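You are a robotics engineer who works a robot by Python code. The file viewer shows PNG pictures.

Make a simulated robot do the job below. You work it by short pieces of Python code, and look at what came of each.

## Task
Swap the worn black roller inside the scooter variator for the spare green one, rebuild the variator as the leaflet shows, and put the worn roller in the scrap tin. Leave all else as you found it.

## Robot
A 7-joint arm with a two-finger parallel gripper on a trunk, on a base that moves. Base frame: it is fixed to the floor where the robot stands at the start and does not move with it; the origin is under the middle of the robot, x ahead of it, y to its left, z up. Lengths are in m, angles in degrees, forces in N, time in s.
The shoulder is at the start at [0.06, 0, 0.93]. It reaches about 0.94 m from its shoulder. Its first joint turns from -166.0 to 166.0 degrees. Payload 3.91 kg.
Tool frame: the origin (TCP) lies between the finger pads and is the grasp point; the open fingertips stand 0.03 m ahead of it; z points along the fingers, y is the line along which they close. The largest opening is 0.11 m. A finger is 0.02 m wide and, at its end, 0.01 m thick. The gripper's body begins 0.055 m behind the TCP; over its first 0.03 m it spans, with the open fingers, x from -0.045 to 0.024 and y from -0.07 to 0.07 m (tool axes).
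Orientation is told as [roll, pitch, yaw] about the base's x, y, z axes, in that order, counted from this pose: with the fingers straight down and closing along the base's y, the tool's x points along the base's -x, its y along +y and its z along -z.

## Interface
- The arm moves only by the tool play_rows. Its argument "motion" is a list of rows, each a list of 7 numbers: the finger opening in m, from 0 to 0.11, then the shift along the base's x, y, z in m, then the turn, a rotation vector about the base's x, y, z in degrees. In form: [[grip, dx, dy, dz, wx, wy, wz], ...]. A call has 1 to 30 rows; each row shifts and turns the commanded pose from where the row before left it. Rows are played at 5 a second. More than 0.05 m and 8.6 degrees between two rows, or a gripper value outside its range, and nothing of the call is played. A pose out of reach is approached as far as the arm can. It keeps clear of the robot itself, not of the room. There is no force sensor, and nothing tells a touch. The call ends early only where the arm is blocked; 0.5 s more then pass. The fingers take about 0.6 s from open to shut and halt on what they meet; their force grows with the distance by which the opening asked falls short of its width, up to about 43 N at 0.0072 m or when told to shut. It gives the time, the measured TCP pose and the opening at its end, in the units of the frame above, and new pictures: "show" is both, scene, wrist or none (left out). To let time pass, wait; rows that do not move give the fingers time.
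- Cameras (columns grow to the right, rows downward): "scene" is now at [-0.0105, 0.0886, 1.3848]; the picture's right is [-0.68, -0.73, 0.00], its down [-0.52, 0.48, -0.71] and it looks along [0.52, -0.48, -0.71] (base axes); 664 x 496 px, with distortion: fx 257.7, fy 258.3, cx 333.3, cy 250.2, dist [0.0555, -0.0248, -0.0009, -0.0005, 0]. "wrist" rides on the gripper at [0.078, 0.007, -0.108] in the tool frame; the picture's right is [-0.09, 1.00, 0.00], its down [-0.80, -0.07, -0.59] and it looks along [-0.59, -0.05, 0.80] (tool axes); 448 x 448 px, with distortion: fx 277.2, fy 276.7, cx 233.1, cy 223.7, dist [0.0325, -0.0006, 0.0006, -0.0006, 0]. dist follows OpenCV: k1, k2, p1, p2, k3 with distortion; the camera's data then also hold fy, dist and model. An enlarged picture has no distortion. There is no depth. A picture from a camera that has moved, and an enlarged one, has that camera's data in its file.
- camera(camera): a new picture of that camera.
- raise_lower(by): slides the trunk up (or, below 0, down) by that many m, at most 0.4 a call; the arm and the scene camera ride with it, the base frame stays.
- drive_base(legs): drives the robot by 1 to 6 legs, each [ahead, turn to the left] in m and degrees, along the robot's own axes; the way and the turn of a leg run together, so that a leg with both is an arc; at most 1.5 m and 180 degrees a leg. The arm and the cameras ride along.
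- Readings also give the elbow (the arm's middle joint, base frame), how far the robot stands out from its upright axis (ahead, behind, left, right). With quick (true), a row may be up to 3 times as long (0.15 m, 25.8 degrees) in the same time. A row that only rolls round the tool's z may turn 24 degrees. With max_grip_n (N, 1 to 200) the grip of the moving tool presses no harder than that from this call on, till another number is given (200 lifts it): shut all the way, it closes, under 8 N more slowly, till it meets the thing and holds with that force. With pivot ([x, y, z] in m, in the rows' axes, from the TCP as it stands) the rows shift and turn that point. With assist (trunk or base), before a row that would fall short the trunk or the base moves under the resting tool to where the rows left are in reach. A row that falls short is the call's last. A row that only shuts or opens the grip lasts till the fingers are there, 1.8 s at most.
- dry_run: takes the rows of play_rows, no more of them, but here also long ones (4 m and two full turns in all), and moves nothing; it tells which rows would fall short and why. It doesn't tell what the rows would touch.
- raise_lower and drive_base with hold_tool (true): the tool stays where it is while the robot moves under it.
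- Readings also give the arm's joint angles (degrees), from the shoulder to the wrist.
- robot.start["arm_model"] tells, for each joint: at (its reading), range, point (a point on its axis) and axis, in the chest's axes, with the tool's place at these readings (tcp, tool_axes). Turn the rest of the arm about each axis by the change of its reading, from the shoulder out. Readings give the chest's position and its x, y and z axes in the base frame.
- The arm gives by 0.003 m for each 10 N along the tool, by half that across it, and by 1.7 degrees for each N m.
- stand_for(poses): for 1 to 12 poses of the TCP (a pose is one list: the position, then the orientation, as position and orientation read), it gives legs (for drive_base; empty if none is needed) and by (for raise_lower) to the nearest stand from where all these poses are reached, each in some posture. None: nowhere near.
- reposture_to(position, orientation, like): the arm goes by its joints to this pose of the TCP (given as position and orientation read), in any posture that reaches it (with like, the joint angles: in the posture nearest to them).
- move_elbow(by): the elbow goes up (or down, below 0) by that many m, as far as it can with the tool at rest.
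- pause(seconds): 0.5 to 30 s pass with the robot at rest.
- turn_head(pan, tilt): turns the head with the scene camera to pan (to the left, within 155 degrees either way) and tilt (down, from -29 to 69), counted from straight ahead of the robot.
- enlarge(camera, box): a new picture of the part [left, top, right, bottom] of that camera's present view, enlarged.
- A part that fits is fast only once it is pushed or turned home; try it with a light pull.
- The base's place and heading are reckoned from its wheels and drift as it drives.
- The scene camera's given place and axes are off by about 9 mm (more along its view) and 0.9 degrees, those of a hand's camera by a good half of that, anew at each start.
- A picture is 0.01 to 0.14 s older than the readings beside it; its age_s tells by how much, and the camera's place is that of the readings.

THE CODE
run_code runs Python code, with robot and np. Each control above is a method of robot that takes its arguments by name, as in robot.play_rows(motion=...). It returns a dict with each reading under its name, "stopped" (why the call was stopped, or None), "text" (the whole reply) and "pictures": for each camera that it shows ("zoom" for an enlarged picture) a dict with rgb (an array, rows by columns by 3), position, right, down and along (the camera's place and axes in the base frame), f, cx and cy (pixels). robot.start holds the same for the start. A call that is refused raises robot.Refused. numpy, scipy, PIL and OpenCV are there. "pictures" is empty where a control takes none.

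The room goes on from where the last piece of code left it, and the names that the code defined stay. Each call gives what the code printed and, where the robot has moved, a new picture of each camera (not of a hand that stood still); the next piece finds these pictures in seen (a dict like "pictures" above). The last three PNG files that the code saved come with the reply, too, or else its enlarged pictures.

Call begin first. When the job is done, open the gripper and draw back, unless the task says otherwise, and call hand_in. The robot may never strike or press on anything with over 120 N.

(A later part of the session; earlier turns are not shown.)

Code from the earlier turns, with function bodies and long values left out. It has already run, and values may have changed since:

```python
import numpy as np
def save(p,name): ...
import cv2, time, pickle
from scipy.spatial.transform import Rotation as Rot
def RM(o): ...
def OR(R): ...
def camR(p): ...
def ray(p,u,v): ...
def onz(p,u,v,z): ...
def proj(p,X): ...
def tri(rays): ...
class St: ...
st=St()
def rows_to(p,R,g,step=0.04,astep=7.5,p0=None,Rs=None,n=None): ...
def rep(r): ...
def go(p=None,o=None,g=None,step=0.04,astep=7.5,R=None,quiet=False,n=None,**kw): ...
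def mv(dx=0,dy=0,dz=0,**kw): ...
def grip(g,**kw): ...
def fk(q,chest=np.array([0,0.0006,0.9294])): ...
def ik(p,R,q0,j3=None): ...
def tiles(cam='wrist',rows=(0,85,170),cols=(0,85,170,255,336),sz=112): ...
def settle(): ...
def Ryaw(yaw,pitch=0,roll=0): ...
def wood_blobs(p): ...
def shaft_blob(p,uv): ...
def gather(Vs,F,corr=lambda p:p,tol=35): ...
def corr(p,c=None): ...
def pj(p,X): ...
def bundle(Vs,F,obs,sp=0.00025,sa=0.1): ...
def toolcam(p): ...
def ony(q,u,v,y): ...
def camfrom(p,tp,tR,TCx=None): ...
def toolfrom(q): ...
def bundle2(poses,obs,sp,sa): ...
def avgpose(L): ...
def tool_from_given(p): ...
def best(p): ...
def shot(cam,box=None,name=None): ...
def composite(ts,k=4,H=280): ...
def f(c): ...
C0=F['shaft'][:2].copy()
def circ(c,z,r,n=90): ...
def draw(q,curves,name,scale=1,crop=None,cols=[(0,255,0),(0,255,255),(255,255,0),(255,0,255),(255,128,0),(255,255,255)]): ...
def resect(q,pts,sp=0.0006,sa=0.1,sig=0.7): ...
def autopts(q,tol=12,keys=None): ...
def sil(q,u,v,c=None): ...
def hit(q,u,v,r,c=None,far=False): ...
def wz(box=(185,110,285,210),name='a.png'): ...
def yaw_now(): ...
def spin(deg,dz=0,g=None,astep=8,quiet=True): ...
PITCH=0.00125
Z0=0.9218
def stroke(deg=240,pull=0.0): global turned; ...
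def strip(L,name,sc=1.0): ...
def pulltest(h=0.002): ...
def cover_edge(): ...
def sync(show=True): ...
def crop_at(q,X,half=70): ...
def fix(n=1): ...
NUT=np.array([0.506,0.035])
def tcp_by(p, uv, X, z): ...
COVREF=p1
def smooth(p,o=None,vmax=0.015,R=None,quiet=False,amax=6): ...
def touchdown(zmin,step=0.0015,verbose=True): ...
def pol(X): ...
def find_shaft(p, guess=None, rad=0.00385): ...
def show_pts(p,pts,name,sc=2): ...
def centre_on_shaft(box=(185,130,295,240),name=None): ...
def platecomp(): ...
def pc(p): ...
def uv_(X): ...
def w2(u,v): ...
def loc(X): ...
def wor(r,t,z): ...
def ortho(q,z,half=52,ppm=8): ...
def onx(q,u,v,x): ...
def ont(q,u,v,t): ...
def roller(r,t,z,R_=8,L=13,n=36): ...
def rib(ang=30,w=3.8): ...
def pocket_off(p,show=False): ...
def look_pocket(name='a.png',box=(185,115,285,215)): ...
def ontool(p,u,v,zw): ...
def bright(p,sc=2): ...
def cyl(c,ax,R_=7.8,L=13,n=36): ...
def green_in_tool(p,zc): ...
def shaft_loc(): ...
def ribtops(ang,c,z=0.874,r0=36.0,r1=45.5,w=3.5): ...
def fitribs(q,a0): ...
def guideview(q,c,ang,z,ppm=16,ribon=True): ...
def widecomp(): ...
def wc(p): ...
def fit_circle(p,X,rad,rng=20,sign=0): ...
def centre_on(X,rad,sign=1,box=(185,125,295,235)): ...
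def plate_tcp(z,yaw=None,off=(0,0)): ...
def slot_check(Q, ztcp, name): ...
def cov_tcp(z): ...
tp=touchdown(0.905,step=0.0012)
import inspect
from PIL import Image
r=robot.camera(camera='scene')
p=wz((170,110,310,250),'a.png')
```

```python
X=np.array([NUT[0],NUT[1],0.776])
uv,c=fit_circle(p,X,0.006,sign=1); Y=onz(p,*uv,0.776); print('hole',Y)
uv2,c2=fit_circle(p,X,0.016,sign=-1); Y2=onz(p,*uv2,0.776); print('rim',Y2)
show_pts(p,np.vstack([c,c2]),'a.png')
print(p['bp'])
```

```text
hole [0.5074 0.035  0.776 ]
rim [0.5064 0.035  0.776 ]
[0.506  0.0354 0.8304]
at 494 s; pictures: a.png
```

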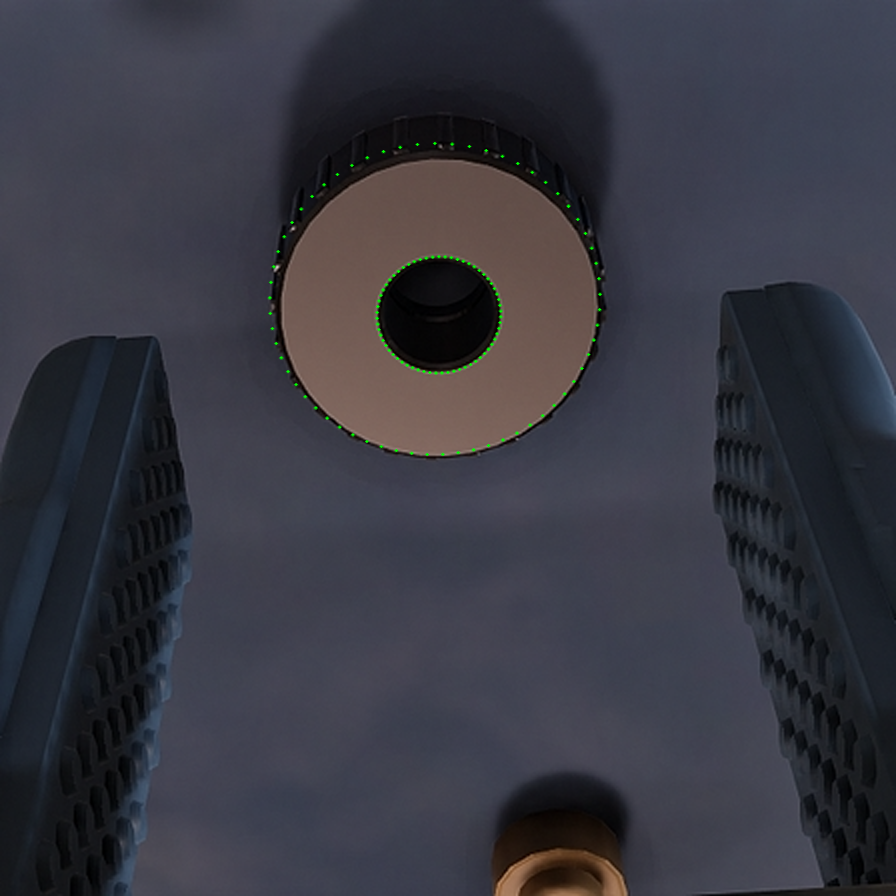

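```python
smooth([0.5068,0.0349,0.7945],vmax=0.008)
tp,tR=sync()
p=wz((185,140,295,250),None)
def nut_in_tool(p,zt=0.0185,name=None):
    q=toolcam(p); X=np.array([0,0,zt])
    uv,c=fit_circle(q,X,0.006,sign=1,rng=30); Y=onz(q,*uv,zt)
    uv2,c2=fit_circle(q,X,0.0153,sign=-1,rng=30); Y2=onz(q,*uv2,zt)
    print('hole in tool mm',(Y*1000).round(2),'face',(Y2*1000).round(2))
    if name: show_pts(p,np.vstack([c,c2]),name)
    return Y
Y=nut_in_tool(p,tp[2]-0.776,'a.png')
```

```text
t 495.9 pos [0.5051, 0.0354, 0.7952] ori [0.1, 0.2, -15.6] open 0.0452 err(mm) [-1.7  0.5  0.7] stopped None J [34.2, 35.8, 49.0, 115.8, -37.9, 45.6, 53.2]
sync: est-cmd mm [-0.5 -0.2  1.3] rot [0.22 0.05 0.3 ] est [0.5063 0.0347 0.7958]
hole in tool mm [-1.41  0.29 19.78] face [-1.38  0.27 19.78]
at 496 s; pictures: scene, wrist, a.png
```

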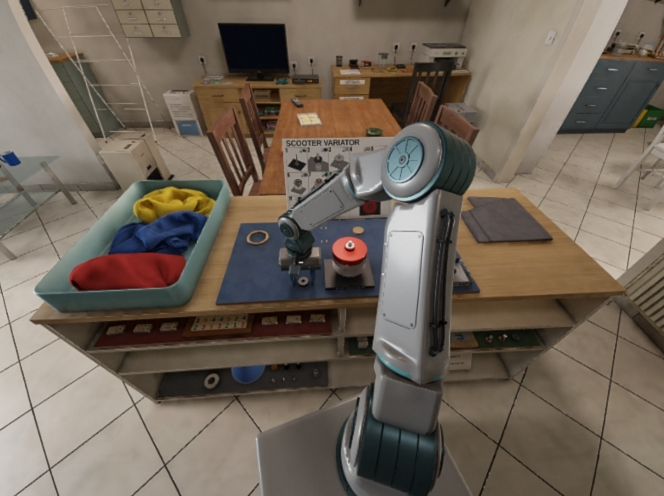

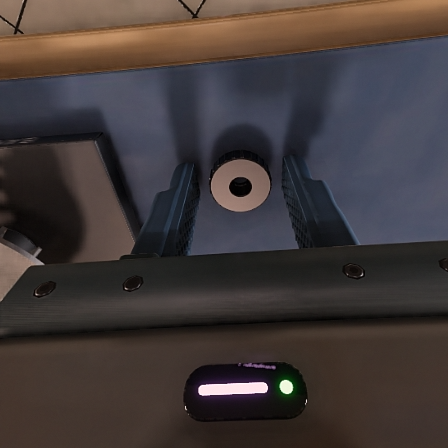

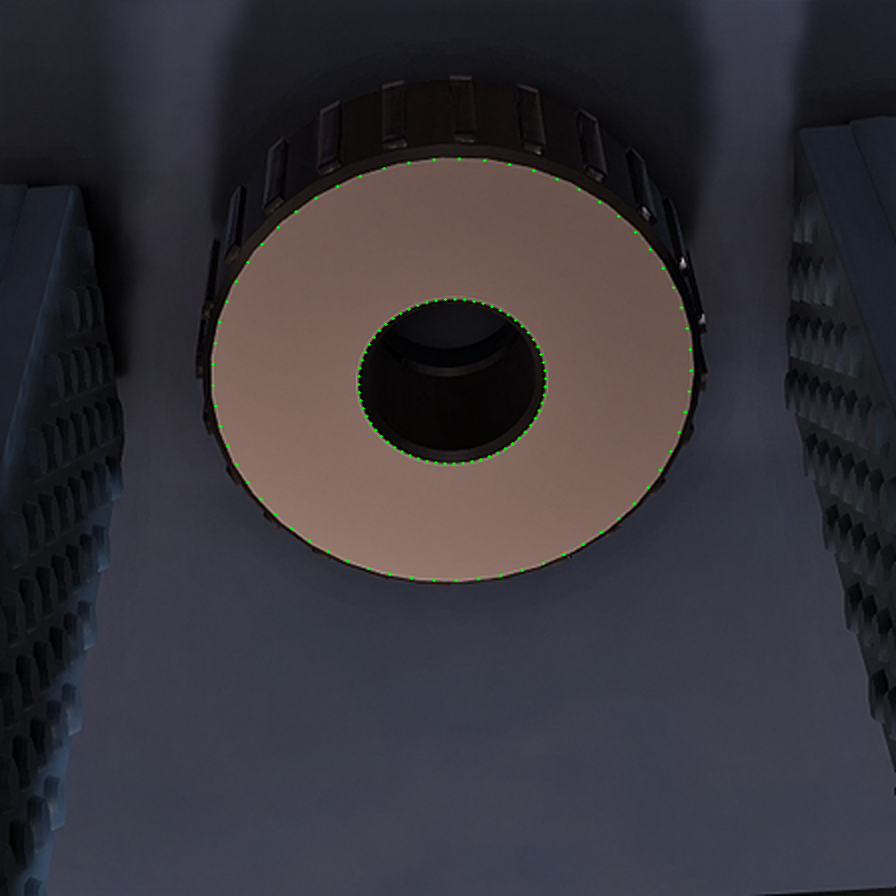

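```python
d=st.R@np.array([Y[0],0,0]); mv(d[0],d[1],-0.0012,quiet=True)
tp,tR=sync(); p=wz((185,140,295,250),None); Y=nut_in_tool(p,tp[2]-0.776,'a.png')
```

```text
sync: est-cmd mm [-0.1  0.9 -0. ] rot [0.22 0.05 0.33] est [0.508  0.0354 0.7933]
hole in tool mm [ 0.7  -0.38 17.28] face [ 0.73 -0.38 17.28]
at 497 s; pictures: scene, wrist, a.png
```

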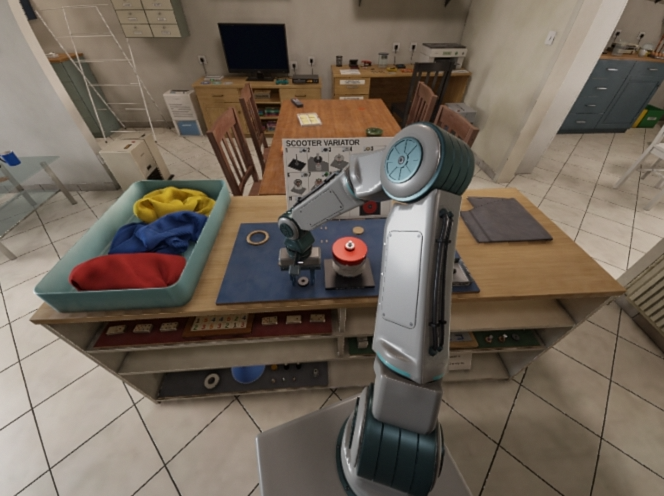

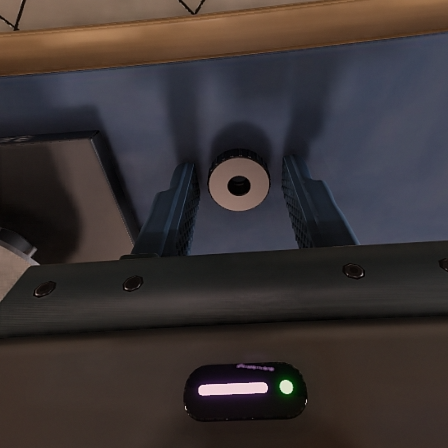

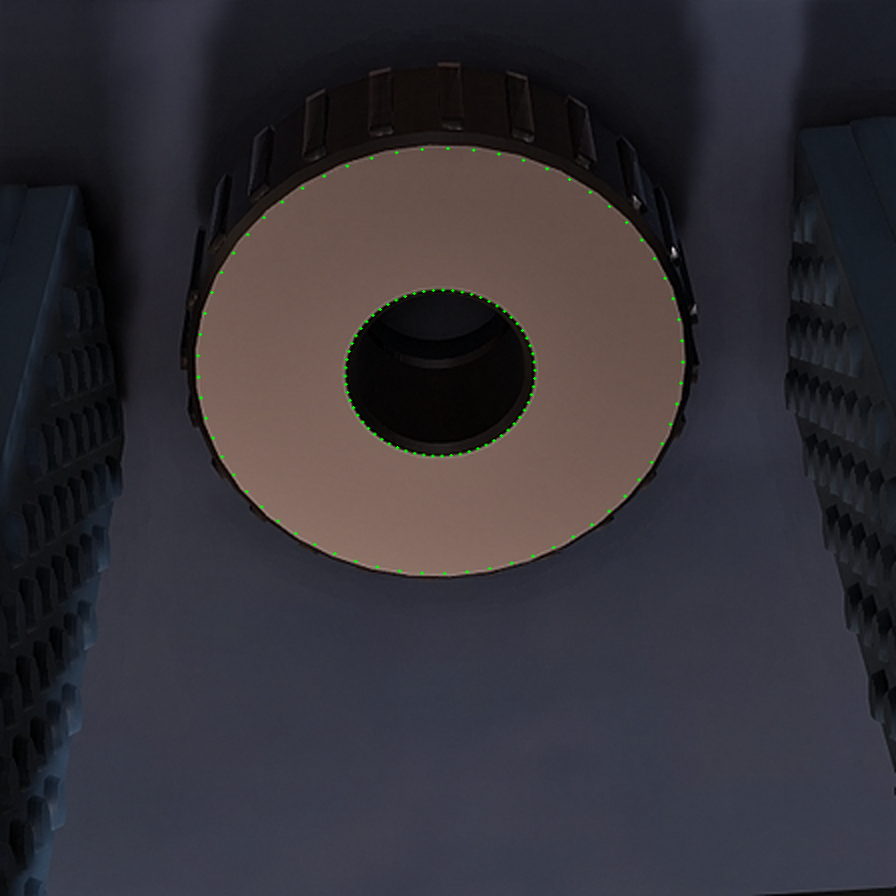

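```python
grip(0.0,max_grip_n=25); settle()
smooth([st.p[0],st.p[1],0.83],vmax=0.015)
smooth([st.p[0],st.p[1],0.96],vmax=0.04)
tp,tR=sync(); p=wz((185,140,295,250),None); pn=p
for zt in (0.0165,0.0175,0.0185): Y=nut_in_tool(p,zt,'a.png' if zt==0.0175 else None)
```

```text
t 498.6 pos [0.5078, 0.0357, 0.793] ori [0.1, 0.2, -15.6] open 0.0308 err(mm) [-0.4  1.2 -0.3] stopped None J [33.9, 36.2, 48.7, 115.5, -38.1, 45.6, 53.3]
t 500.3 pos [0.5076, 0.0353, 0.8308] ori [0.2, 0.2, -15.6] open 0.0309 err(mm) [-0.6  0.8  0.8] stopped None J [37.0, 32.9, 52.8, 114.1, -34.1, 49.9, 50.3]
t 501.9 pos [0.5075, 0.0361, 0.9615] ori [0.2, 0.2, -15.6] open 0.0309 err(mm) [-0.7  1.6  1.5] stopped None J [45.5, 22.7, 62.9, 104.4, -21.8, 66.4, 40.3]
sync: est-cmd mm [-0.5  0.8  1.4] rot [0.18 0.08 0.29] est [0.5077 0.0353 0.9614]
hole in tool mm [ 1.2   0.16 16.5 ] face [ 1.08  0.15 16.5 ]
hole in tool mm [ 0.63  0.14 17.5 ] face [ 0.51  0.14 17.5 ]
hole in tool mm [ 0.05  0.13 18.5 ] face [-0.08  0.2  18.5 ]
at 502 s; pictures: scene, wrist, a.png
```

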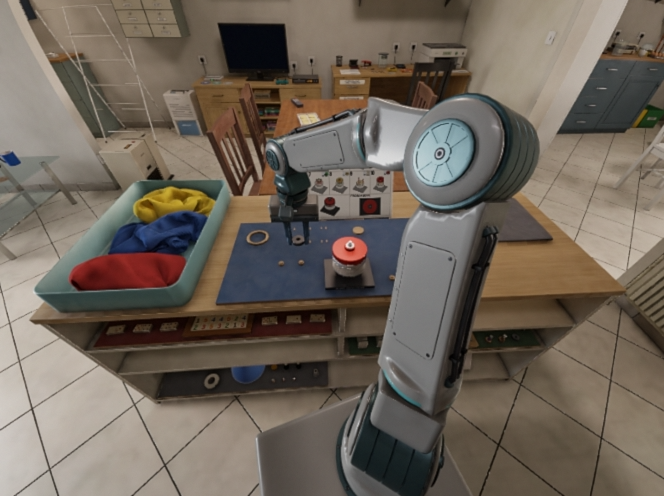

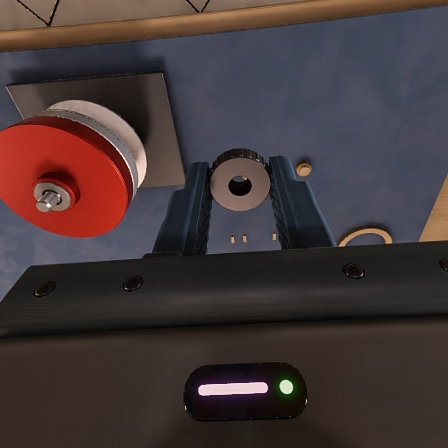

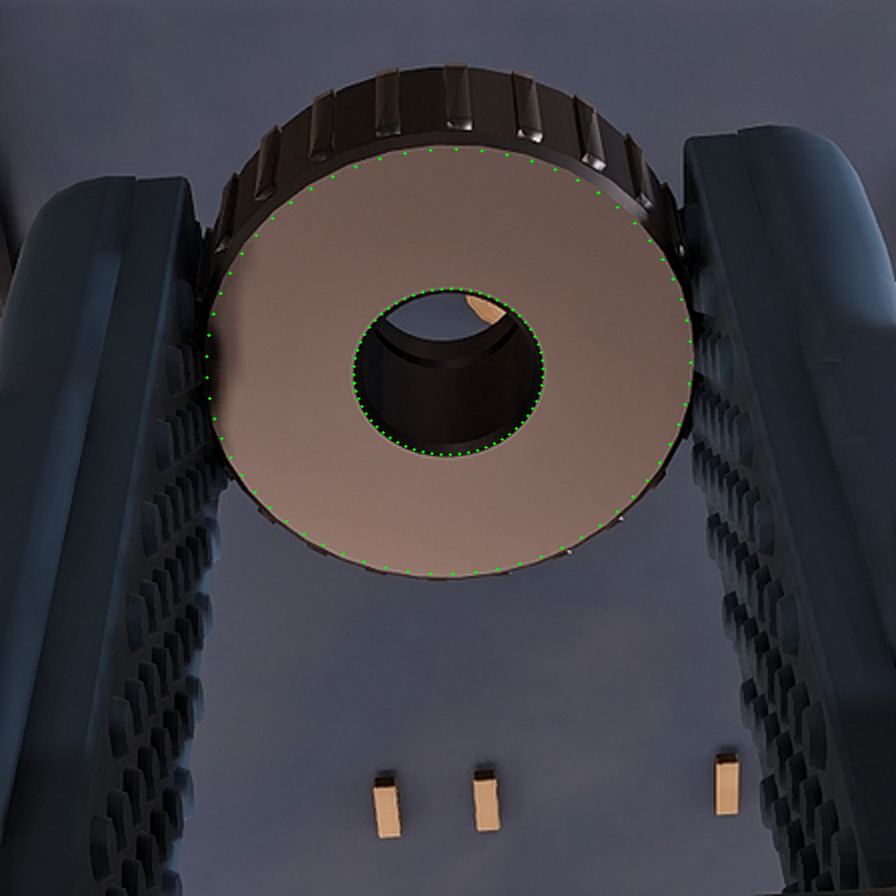

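```python
NT=np.array([0.0006,0.00015,0.0175])
off=st.R@NT; TG=C0-off[:2]; print('target TCP',TG)
smooth([TG[0],TG[1],0.978],vmax=0.04)
t,p=centre_on_shaft(box=(190,95,290,195),name='a.png'); print('vision-TG',((t[:2]-TG)*1000).round(2))
```

```text
target TCP [ 0.498  -0.1085]
t 504.0 pos [0.4957, -0.1096, 0.9802] ori [0.1, 0.2, -15.6] open 0.0309 err(mm) [-2.3 -1.1  2.2] stopped None J [64.5, 21.3, 63.1, 102.5, -20.1, 68.9, 20.3]
vision-C0 mm [-0.93 -0.93] est-C0 [-1.45 -0.73] z est 0.9798 cmd [ 0.498  -0.1085  0.978 ]
vision-TG [-1.46 -0.62]
at 504 s; pictures: scene, wrist, a.png
```

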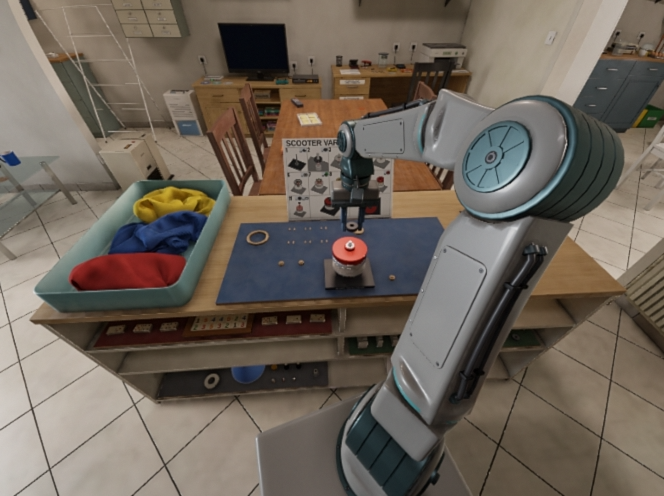

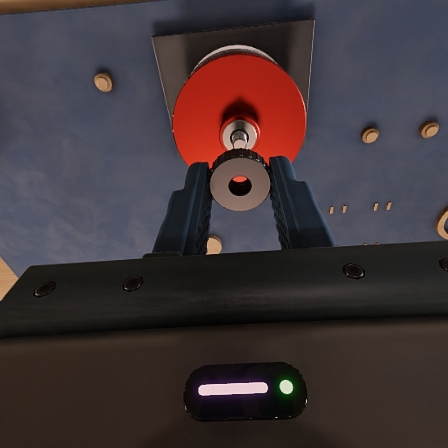

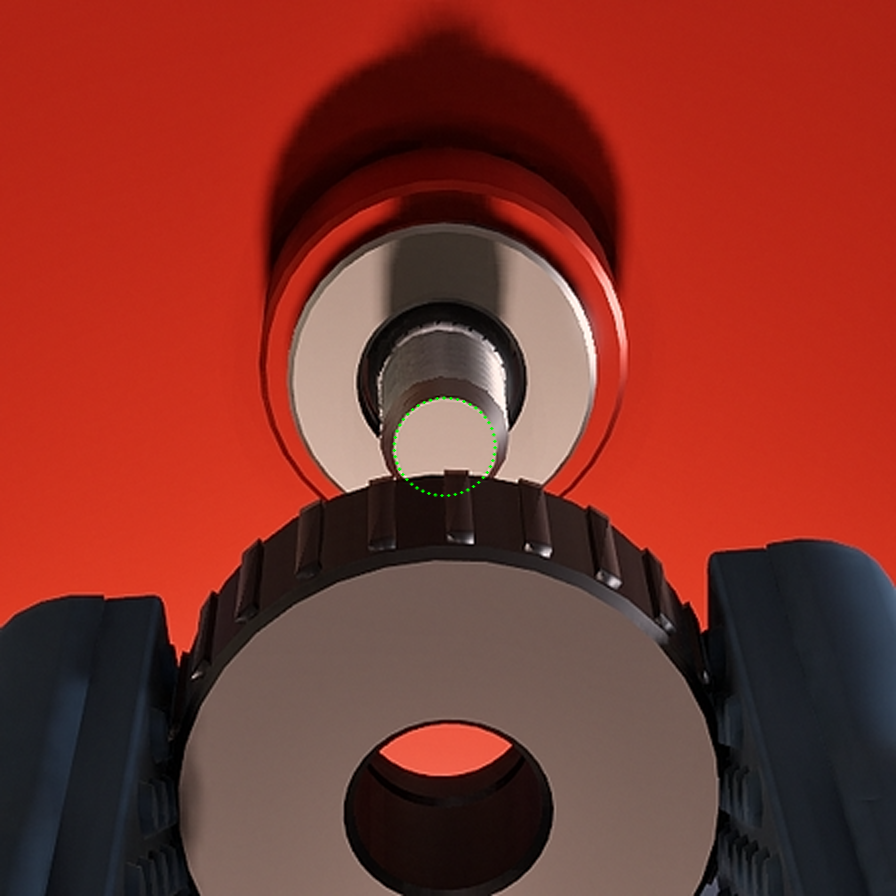

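```python
smooth([TG[0]+0.001,TG[1]+0.0005,0.9355],vmax=0.01)
tp,tR=sync(); print('est-TG',((tp[:2]-TG)*1000).round(2))
p=wz((185,140,295,250),None)
draw(p,[circ(C0,0.9032,0.00385,40)],'a.png',scale=2)
shot('scene',[330,225,370,255],'b.png')
```

```text
t 506.2 pos [0.4994, -0.1067, 0.9343] ori [0.2, 0.2, -15.6] open 0.0309 err(mm) [ 0.4  1.3 -1.2] stopped None J [62.0, 24.5, 60.9, 106.5, -23.8, 63.2, 23.7]
sync: est-cmd mm [-0.2  1.  -0.5] rot [0.24 0.1  0.31] est [ 0.4988 -0.1069  0.935 ]
est-TG [0.81 1.53]
at 507 s; pictures: scene, wrist, a.png, b.png
```

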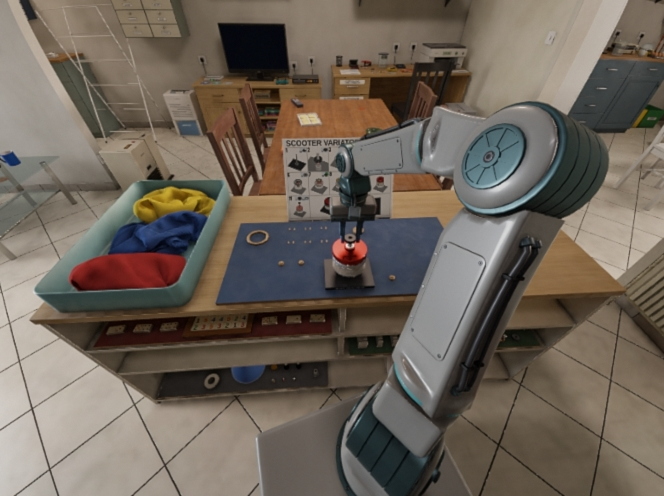

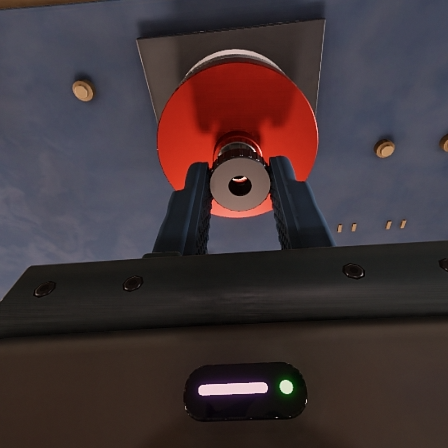

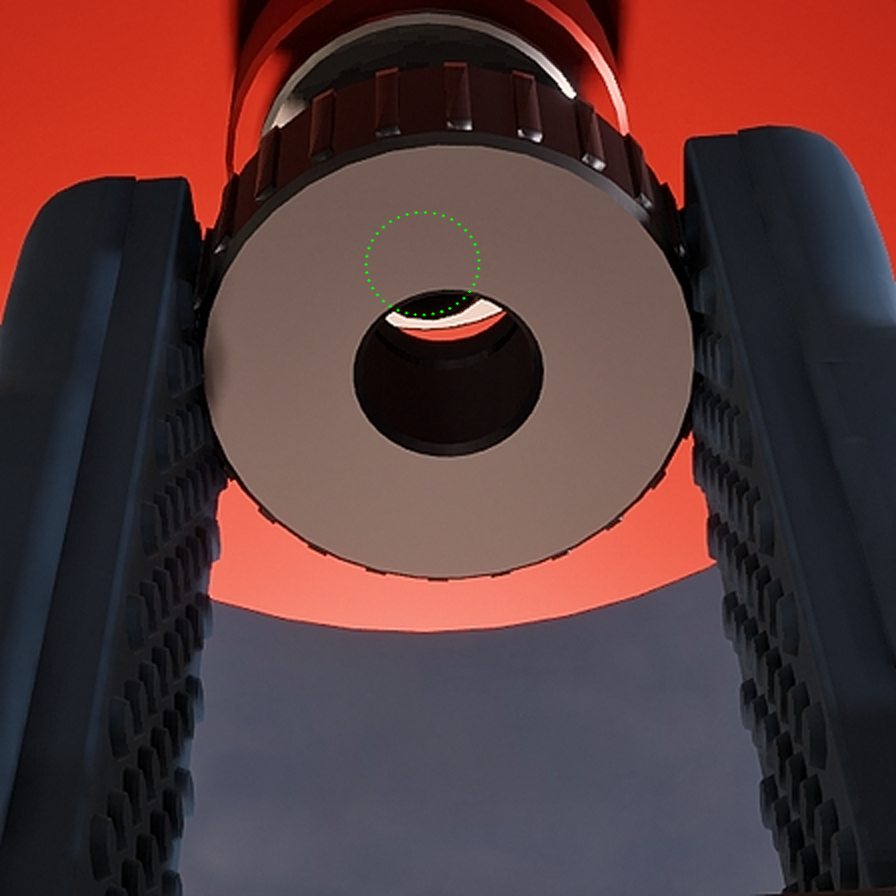

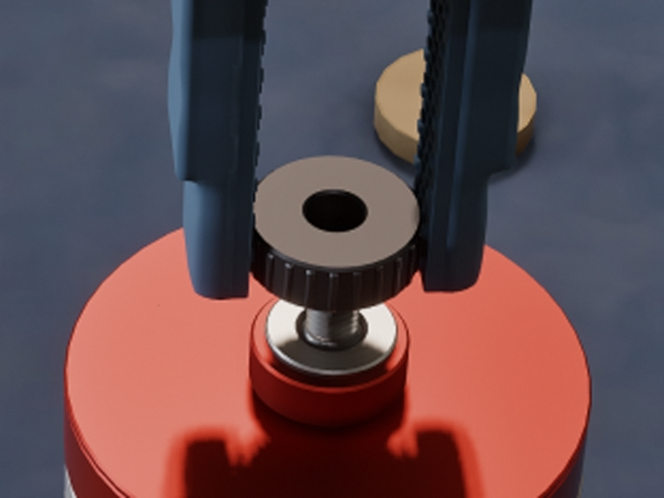

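```python
mv(-0.0007,-0.0013,0,quiet=True)
tp,tR=sync(); print('est-TG',((tp[:2]-TG)*1000).round(2))
p=wz((185,140,295,250),None)
q=toolcam(p)
zt=tp[2]-0.9032
draw(q,[circ(NT,zt,0.00385,40),circ(NT,tp[2]-0.888,0.0145,60)],'a.png',scale=2)
```

```text
sync: est-cmd mm [-2.8  0.3  0. ] rot [0.14 0.1  0.28] est [ 0.4955 -0.1089  0.9355]
est-TG [-2.53 -0.46]
at 508 s; pictures: scene, wrist, a.png
```

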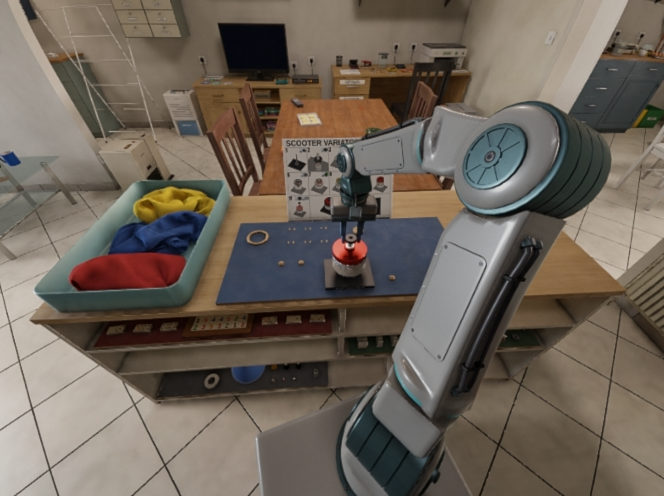

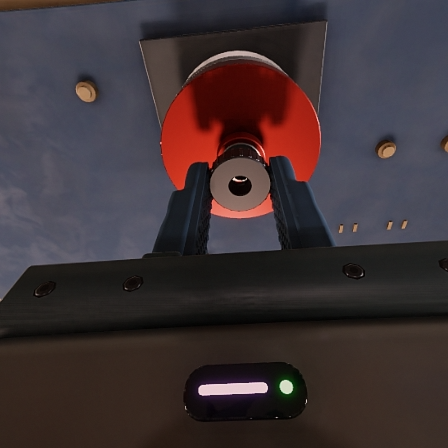

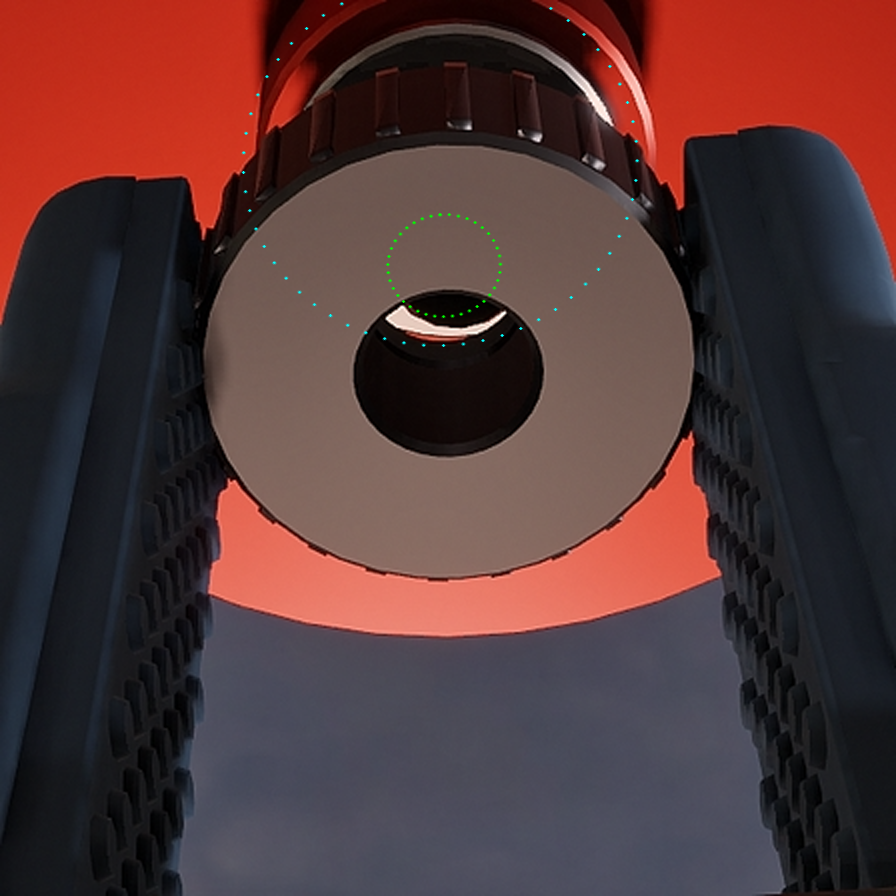

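```python
L=[]
def look(tag=''):
    tp,tR=sync(False); p=wz((185,140,295,250),None); L.append(p)
    print(tag,'cmd',st.p,'est',tp,'est-TG',((tp[:2]-TG)*1000).round(2),'rot',Rot.from_matrix(tR@st.R.T).as_rotvec(degrees=True).round(2),'open',st.r['opening'])
    return tp
go([0.4988,-0.1087,0.9335],quiet=True); look()
go([0.4985,-0.1087,0.9315],quiet=True); look()
go([0.4985,-0.1087,0.9295],quiet=True); look()
strip(L,'a.png',1.2)
shot('scene',[330,225,370,255],'b.png');
```

```text
cmd [ 0.4988 -0.1087  0.9335] est [ 0.4971 -0.1082  0.9343] est-TG [-0.95  0.31] rot [0.18 0.05 0.31] open 0.0309
 cmd [ 0.4985 -0.1087  0.9315] est [ 0.4973 -0.1085  0.9329] est-TG [-0.7  -0.06] rot [ 0.23 -0.03  0.32] open 0.0309
 cmd [ 0.4985 -0.1087  0.9295] est [ 0.4976 -0.1083  0.9299] est-TG [-0.44  0.16] rot [0.23 0.08 0.28] open 0.0309
at 511 s; pictures: scene, wrist, a.png, b.png
```

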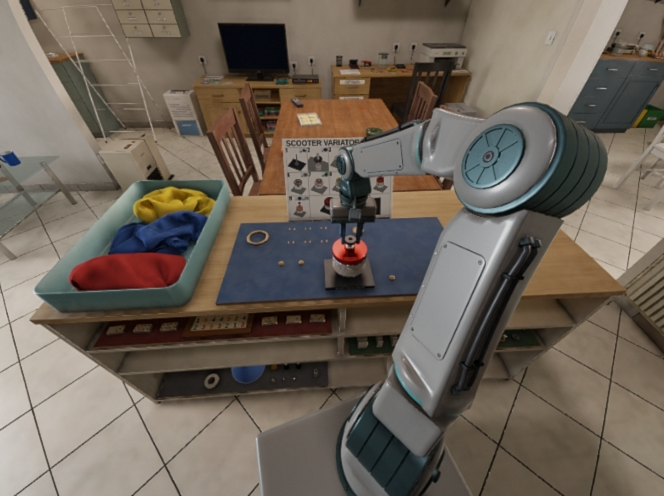

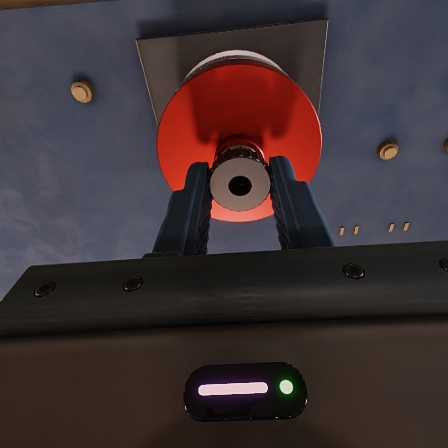

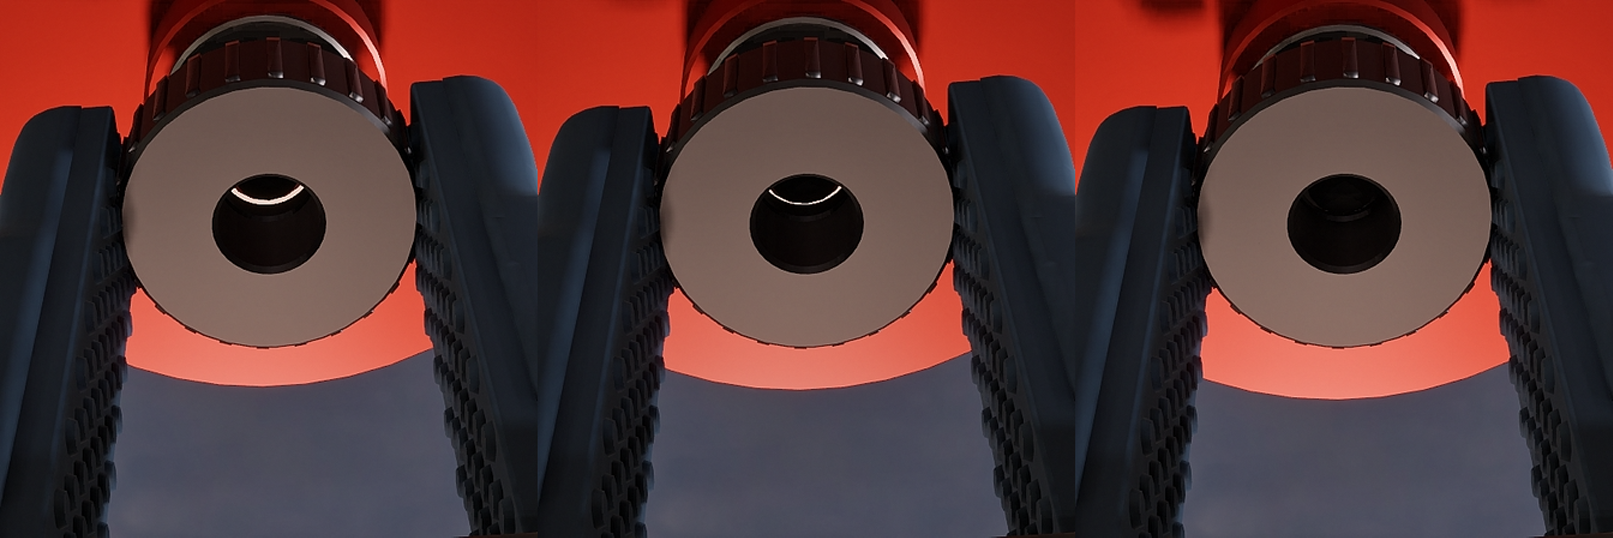

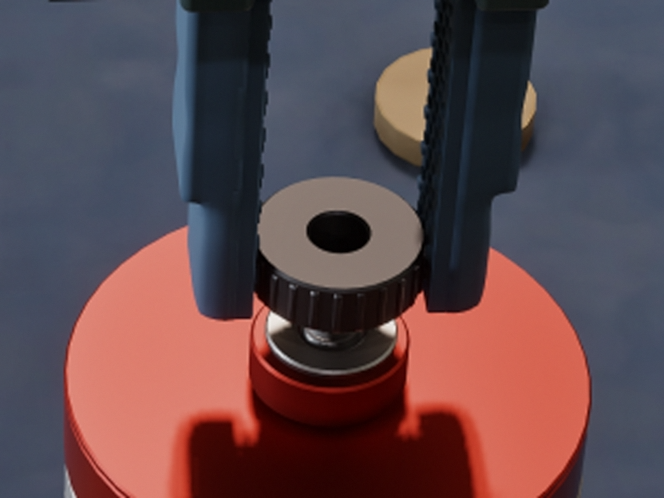

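```python
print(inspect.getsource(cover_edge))
L=[]
for z in (0.928,0.9265,0.925):
    go([0.4985,-0.1087,z],quiet=True); look(); print('  edge',cover_edge())
strip(L,'a.png',1.2)
shot('scene',[330,225,370,255],'b.png');
```

```text
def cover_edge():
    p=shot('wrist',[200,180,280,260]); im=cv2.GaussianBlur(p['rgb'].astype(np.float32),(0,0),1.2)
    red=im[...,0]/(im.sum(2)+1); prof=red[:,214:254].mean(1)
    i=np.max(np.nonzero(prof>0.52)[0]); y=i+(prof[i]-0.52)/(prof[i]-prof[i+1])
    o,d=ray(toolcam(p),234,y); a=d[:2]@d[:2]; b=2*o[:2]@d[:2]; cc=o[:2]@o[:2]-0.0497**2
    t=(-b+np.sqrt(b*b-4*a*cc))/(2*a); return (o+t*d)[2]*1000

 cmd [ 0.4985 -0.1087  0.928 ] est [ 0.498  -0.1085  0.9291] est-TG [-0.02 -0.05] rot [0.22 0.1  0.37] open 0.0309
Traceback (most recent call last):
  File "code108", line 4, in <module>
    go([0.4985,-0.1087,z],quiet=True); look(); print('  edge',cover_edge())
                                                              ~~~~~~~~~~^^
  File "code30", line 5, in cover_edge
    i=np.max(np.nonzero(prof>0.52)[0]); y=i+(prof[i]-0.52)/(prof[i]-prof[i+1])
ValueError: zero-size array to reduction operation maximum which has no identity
at 512 s; pictures: scene, wrist, 1468_zoom.png, 1469_zoom.png, 1470_zoom.png
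```

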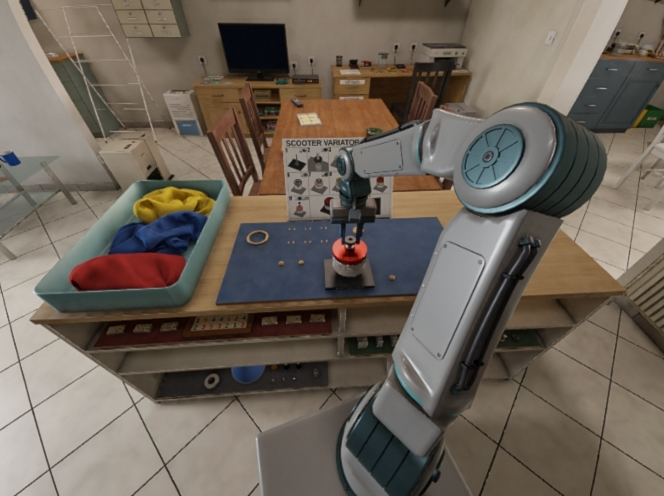

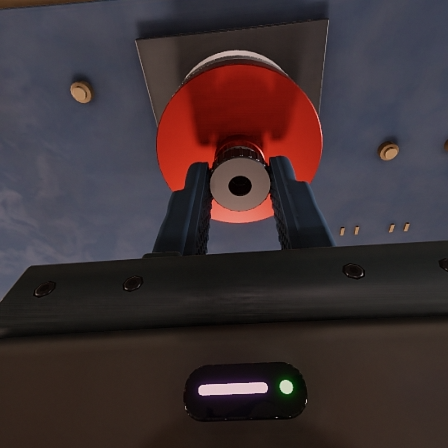

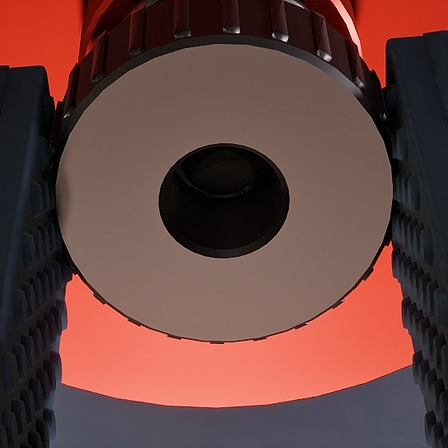

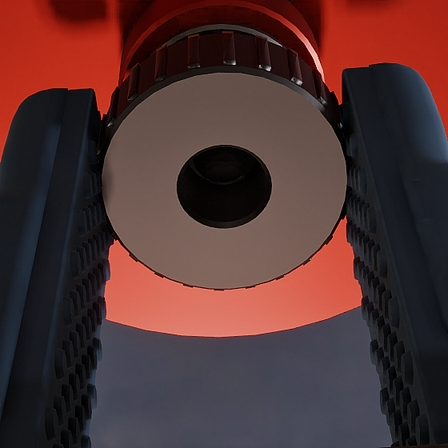

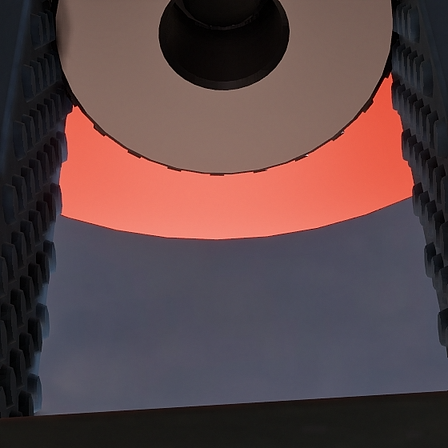

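```python
def cover_edge():
    p=shot('wrist',[200,180,280,260]); im=cv2.GaussianBlur(p['rgb'].astype(np.float32),(0,0),1.2)
    prof=(im[...,0]-im[...,2])[:,214:254].mean(1); th=45
    i=np.max(np.nonzero(prof>th)[0]); y=i+(prof[i]-th)/(prof[i]-prof[i+1])
    o,d=ray(toolcam(p),234,y); a=d[:2]@d[:2]; b=2*o[:2]@d[:2]; cc=o[:2]@o[:2]-0.0497**2
    t=(-b+np.sqrt(b*b-4*a*cc))/(2*a); return (o+t*d)[2]*1000
print('  edge',cover_edge())
for z in (0.9265,0.925):
    go([0.4985,-0.1087,z],quiet=True); look(); print('  edge',cover_edge())
strip(L,'a.png',1.2)
shot('scene',[330,225,370,255],'b.png');
```

```text
edge 52.337147152911335
 cmd [ 0.4985 -0.1087  0.9265] est [ 0.4974 -0.1086  0.9273] est-TG [-0.66 -0.12] rot [0.17 0.13 0.34] open 0.0308
  edge 50.72313348070727
 cmd [ 0.4985 -0.1087  0.925 ] est [ 0.4974 -0.1086  0.9274] est-TG [-0.66 -0.13] rot [0.17 0.13 0.34] open 0.0308
  edge 50.72301777870743
at 514 s; pictures: scene, wrist, a.png, b.png
```

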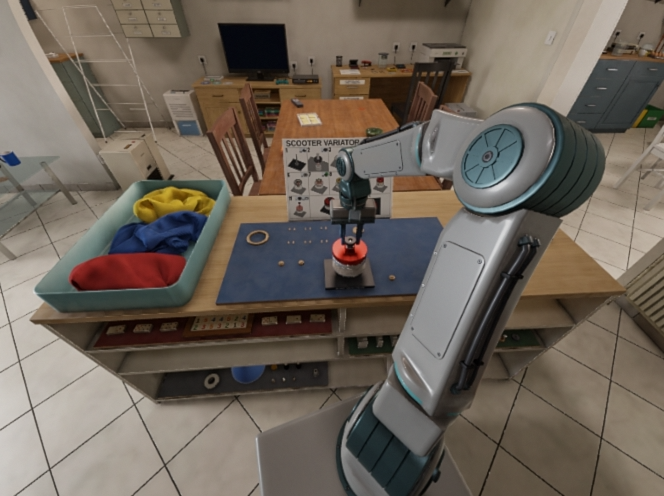

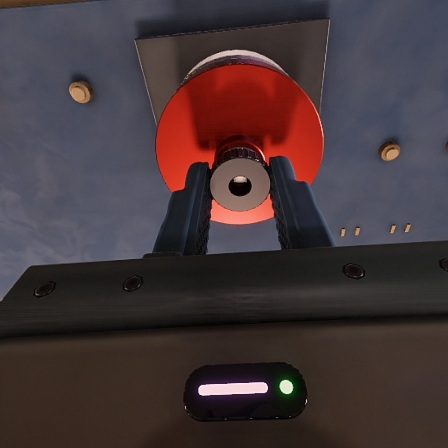

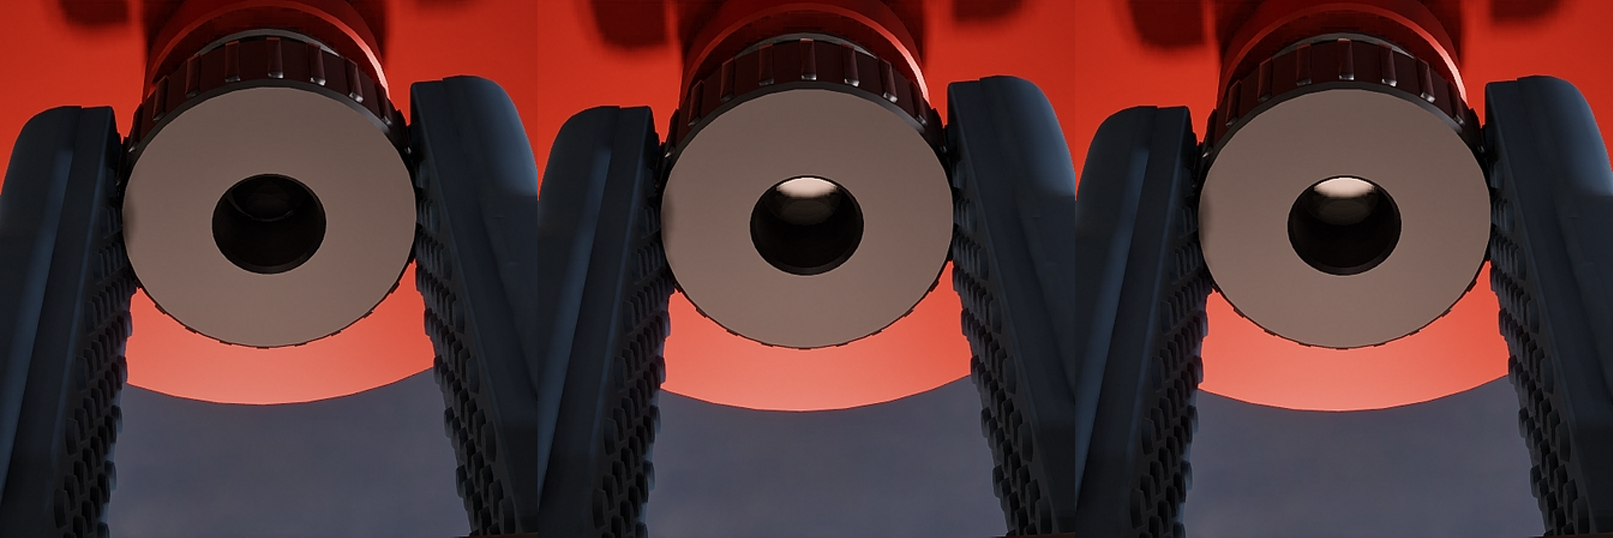

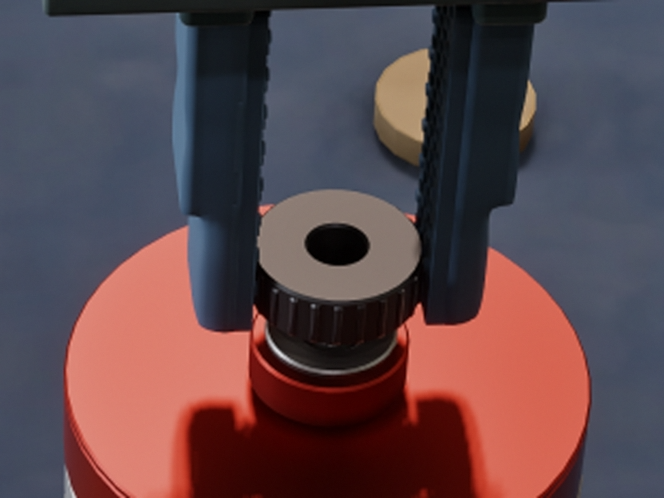

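```python
E0=cover_edge()
grip(0.0,max_grip_n=40,quiet=True)
spin(-120,dz=0,quiet=False); down=120
L=[]; look(); print('edge',cover_edge())
strip(L,'a.png',2)
shot('scene',[330,225,370,255],'b.png');
```

```text
t 517.7 pos [0.4975, -0.1082, 0.9263] ori [0.2, 0.0, -136.0] open 0.0303 err(mm) [-1.   0.5  1.3] stopped None J [42.2, 17.3, 33.9, 107.5, -11.4, 58.3, 132.5]
 cmd [ 0.4985 -0.1087  0.925 ] est [ 0.4972 -0.1078  0.9265] est-TG [-0.82  0.7 ] rot [-0.12 -0.11 -0.03] open 0.0303
edge 24.448778269365686
at 518 s; pictures: scene, wrist, a.png, b.png
```

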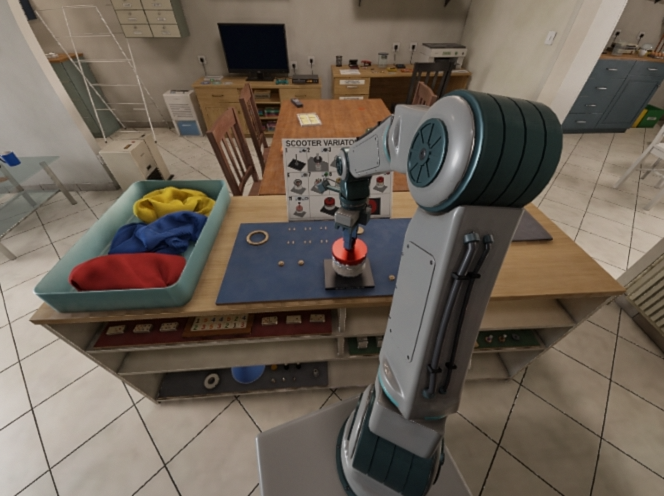

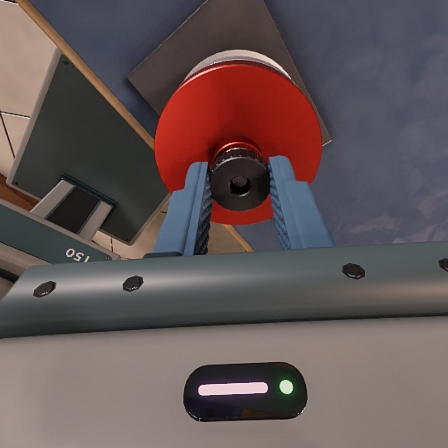

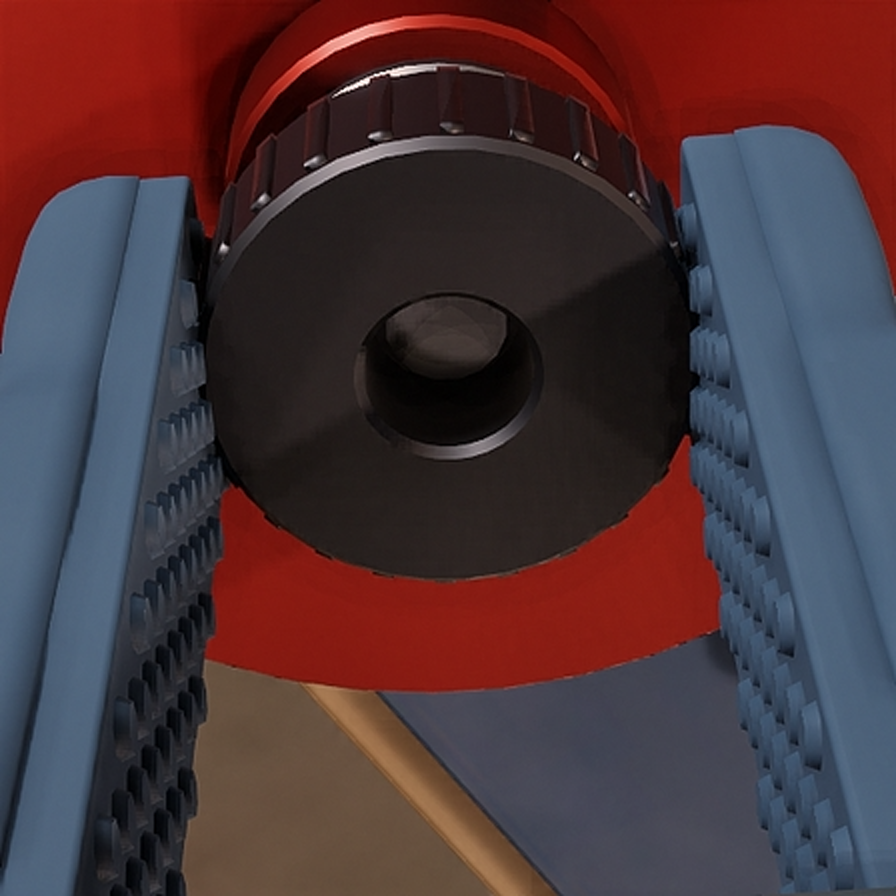

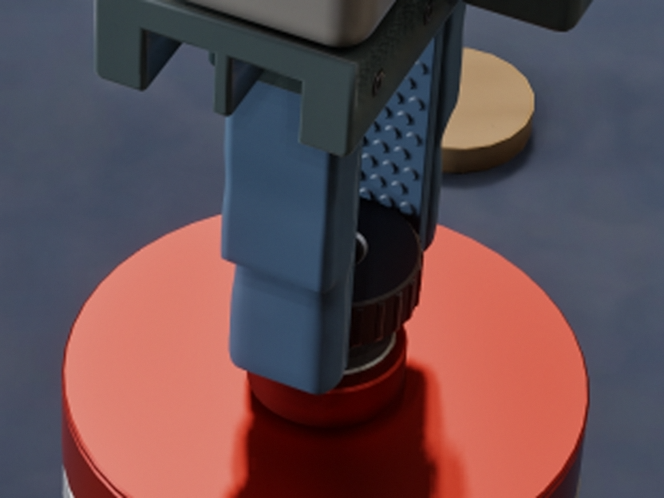

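```python
ZS=0.9278
DL=[]
def regrip(deg=240):
    z=ZS-down/360*PITCH
    z=max(z,0.9222)
    grip(0.045,quiet=True,max_grip_n=45)
    go([C0[0],C0[1],z],quiet=True)
    spin(deg,astep=20)
    tp,_=sync(False); print('  before grip: est',tp,'err mm',((tp-st.p)*1000).round(1))
    e=st.p-tp
    return tp
def dstroke(deg=240,push=0.0):
    global down
    grip(0.0,quiet=True); settle()
    a=wz((180,115,290,225),None)
    if push: mv(dz=-push,quiet=True)
    spin(-deg,-deg/360*PITCH,quiet=False); down+=deg; tp,tR=sync(False)
    DL.append(wz((180,115,290,225),None)); print('down',down,'est',tp,'rot err',Rot.from_matrix(tR@st.R.T).as_rotvec(degrees=True).round(2))
    return a
regrip()
p=wz((180,115,290,225),'a.png')
shot('scene',[330,225,370,255],'b.png');
```

```text
before grip: est [ 0.4968 -0.1085  0.9279] err mm [-0.7 -0.4  0.5]
at 523 s; pictures: scene, wrist, a.png, b.png
```

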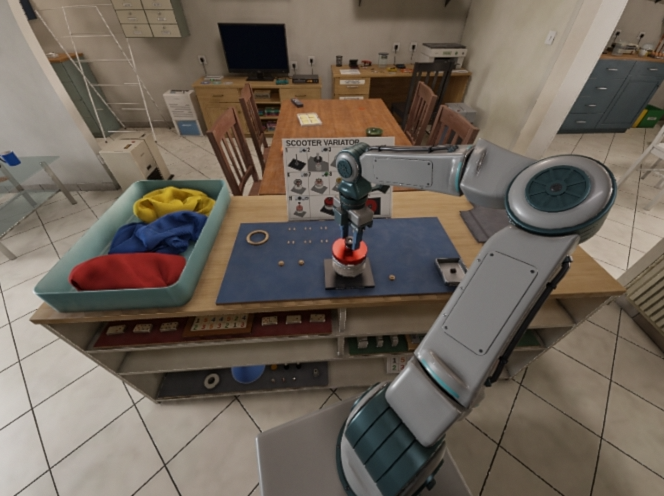

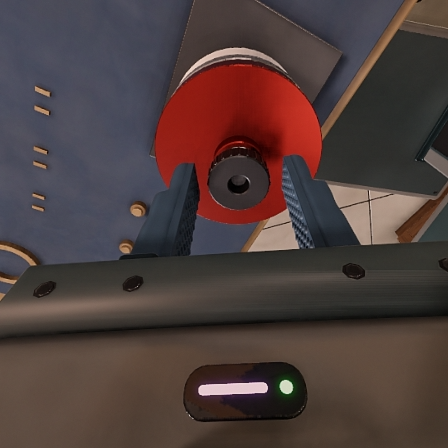

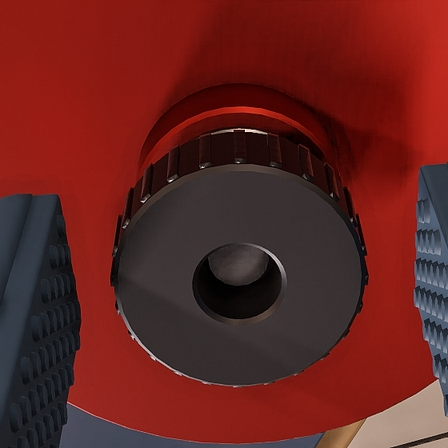

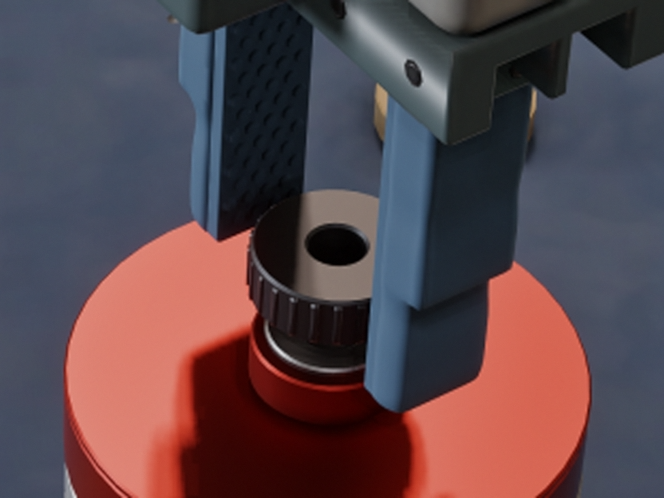

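```python
dstroke(push=0.0015)
regrip(); dstroke(push=0.001)
strip([L[0]]+DL,'a.png',1.2)
shot('scene',[330,225,370,255],'b.png');
```

```text
t 530.6 pos [0.4958, -0.1079, 0.9279] ori [0.1, -0.2, -136.0] open 0.0306 err(mm) [-1.7  0.3  2.8] stopped None J [42.8, 17.4, 34.6, 107.6, -11.7, 58.5, 132.7]
down 360 est [ 0.4961 -0.1077  0.9271] rot err [-0.23  0.03  0.  ]
  before grip: est [ 0.4967 -0.1081  0.9287] err mm [-0.8  0.   2.1]
t 543.4 pos [0.4975, -0.1083, 0.9268] ori [-0.1, -0.2, -136.0] open 0.0288 err(mm) [ 0.  -0.1  2.1] stopped None J [41.6, 17.2, 33.2, 107.3, -11.2, 58.9, 132.2]
down 600 est [ 0.4973 -0.1087  0.9274] rot err [-0.17  0.2  -0.01]
at 544 s; pictures: scene, wrist, a.png, b.png
```

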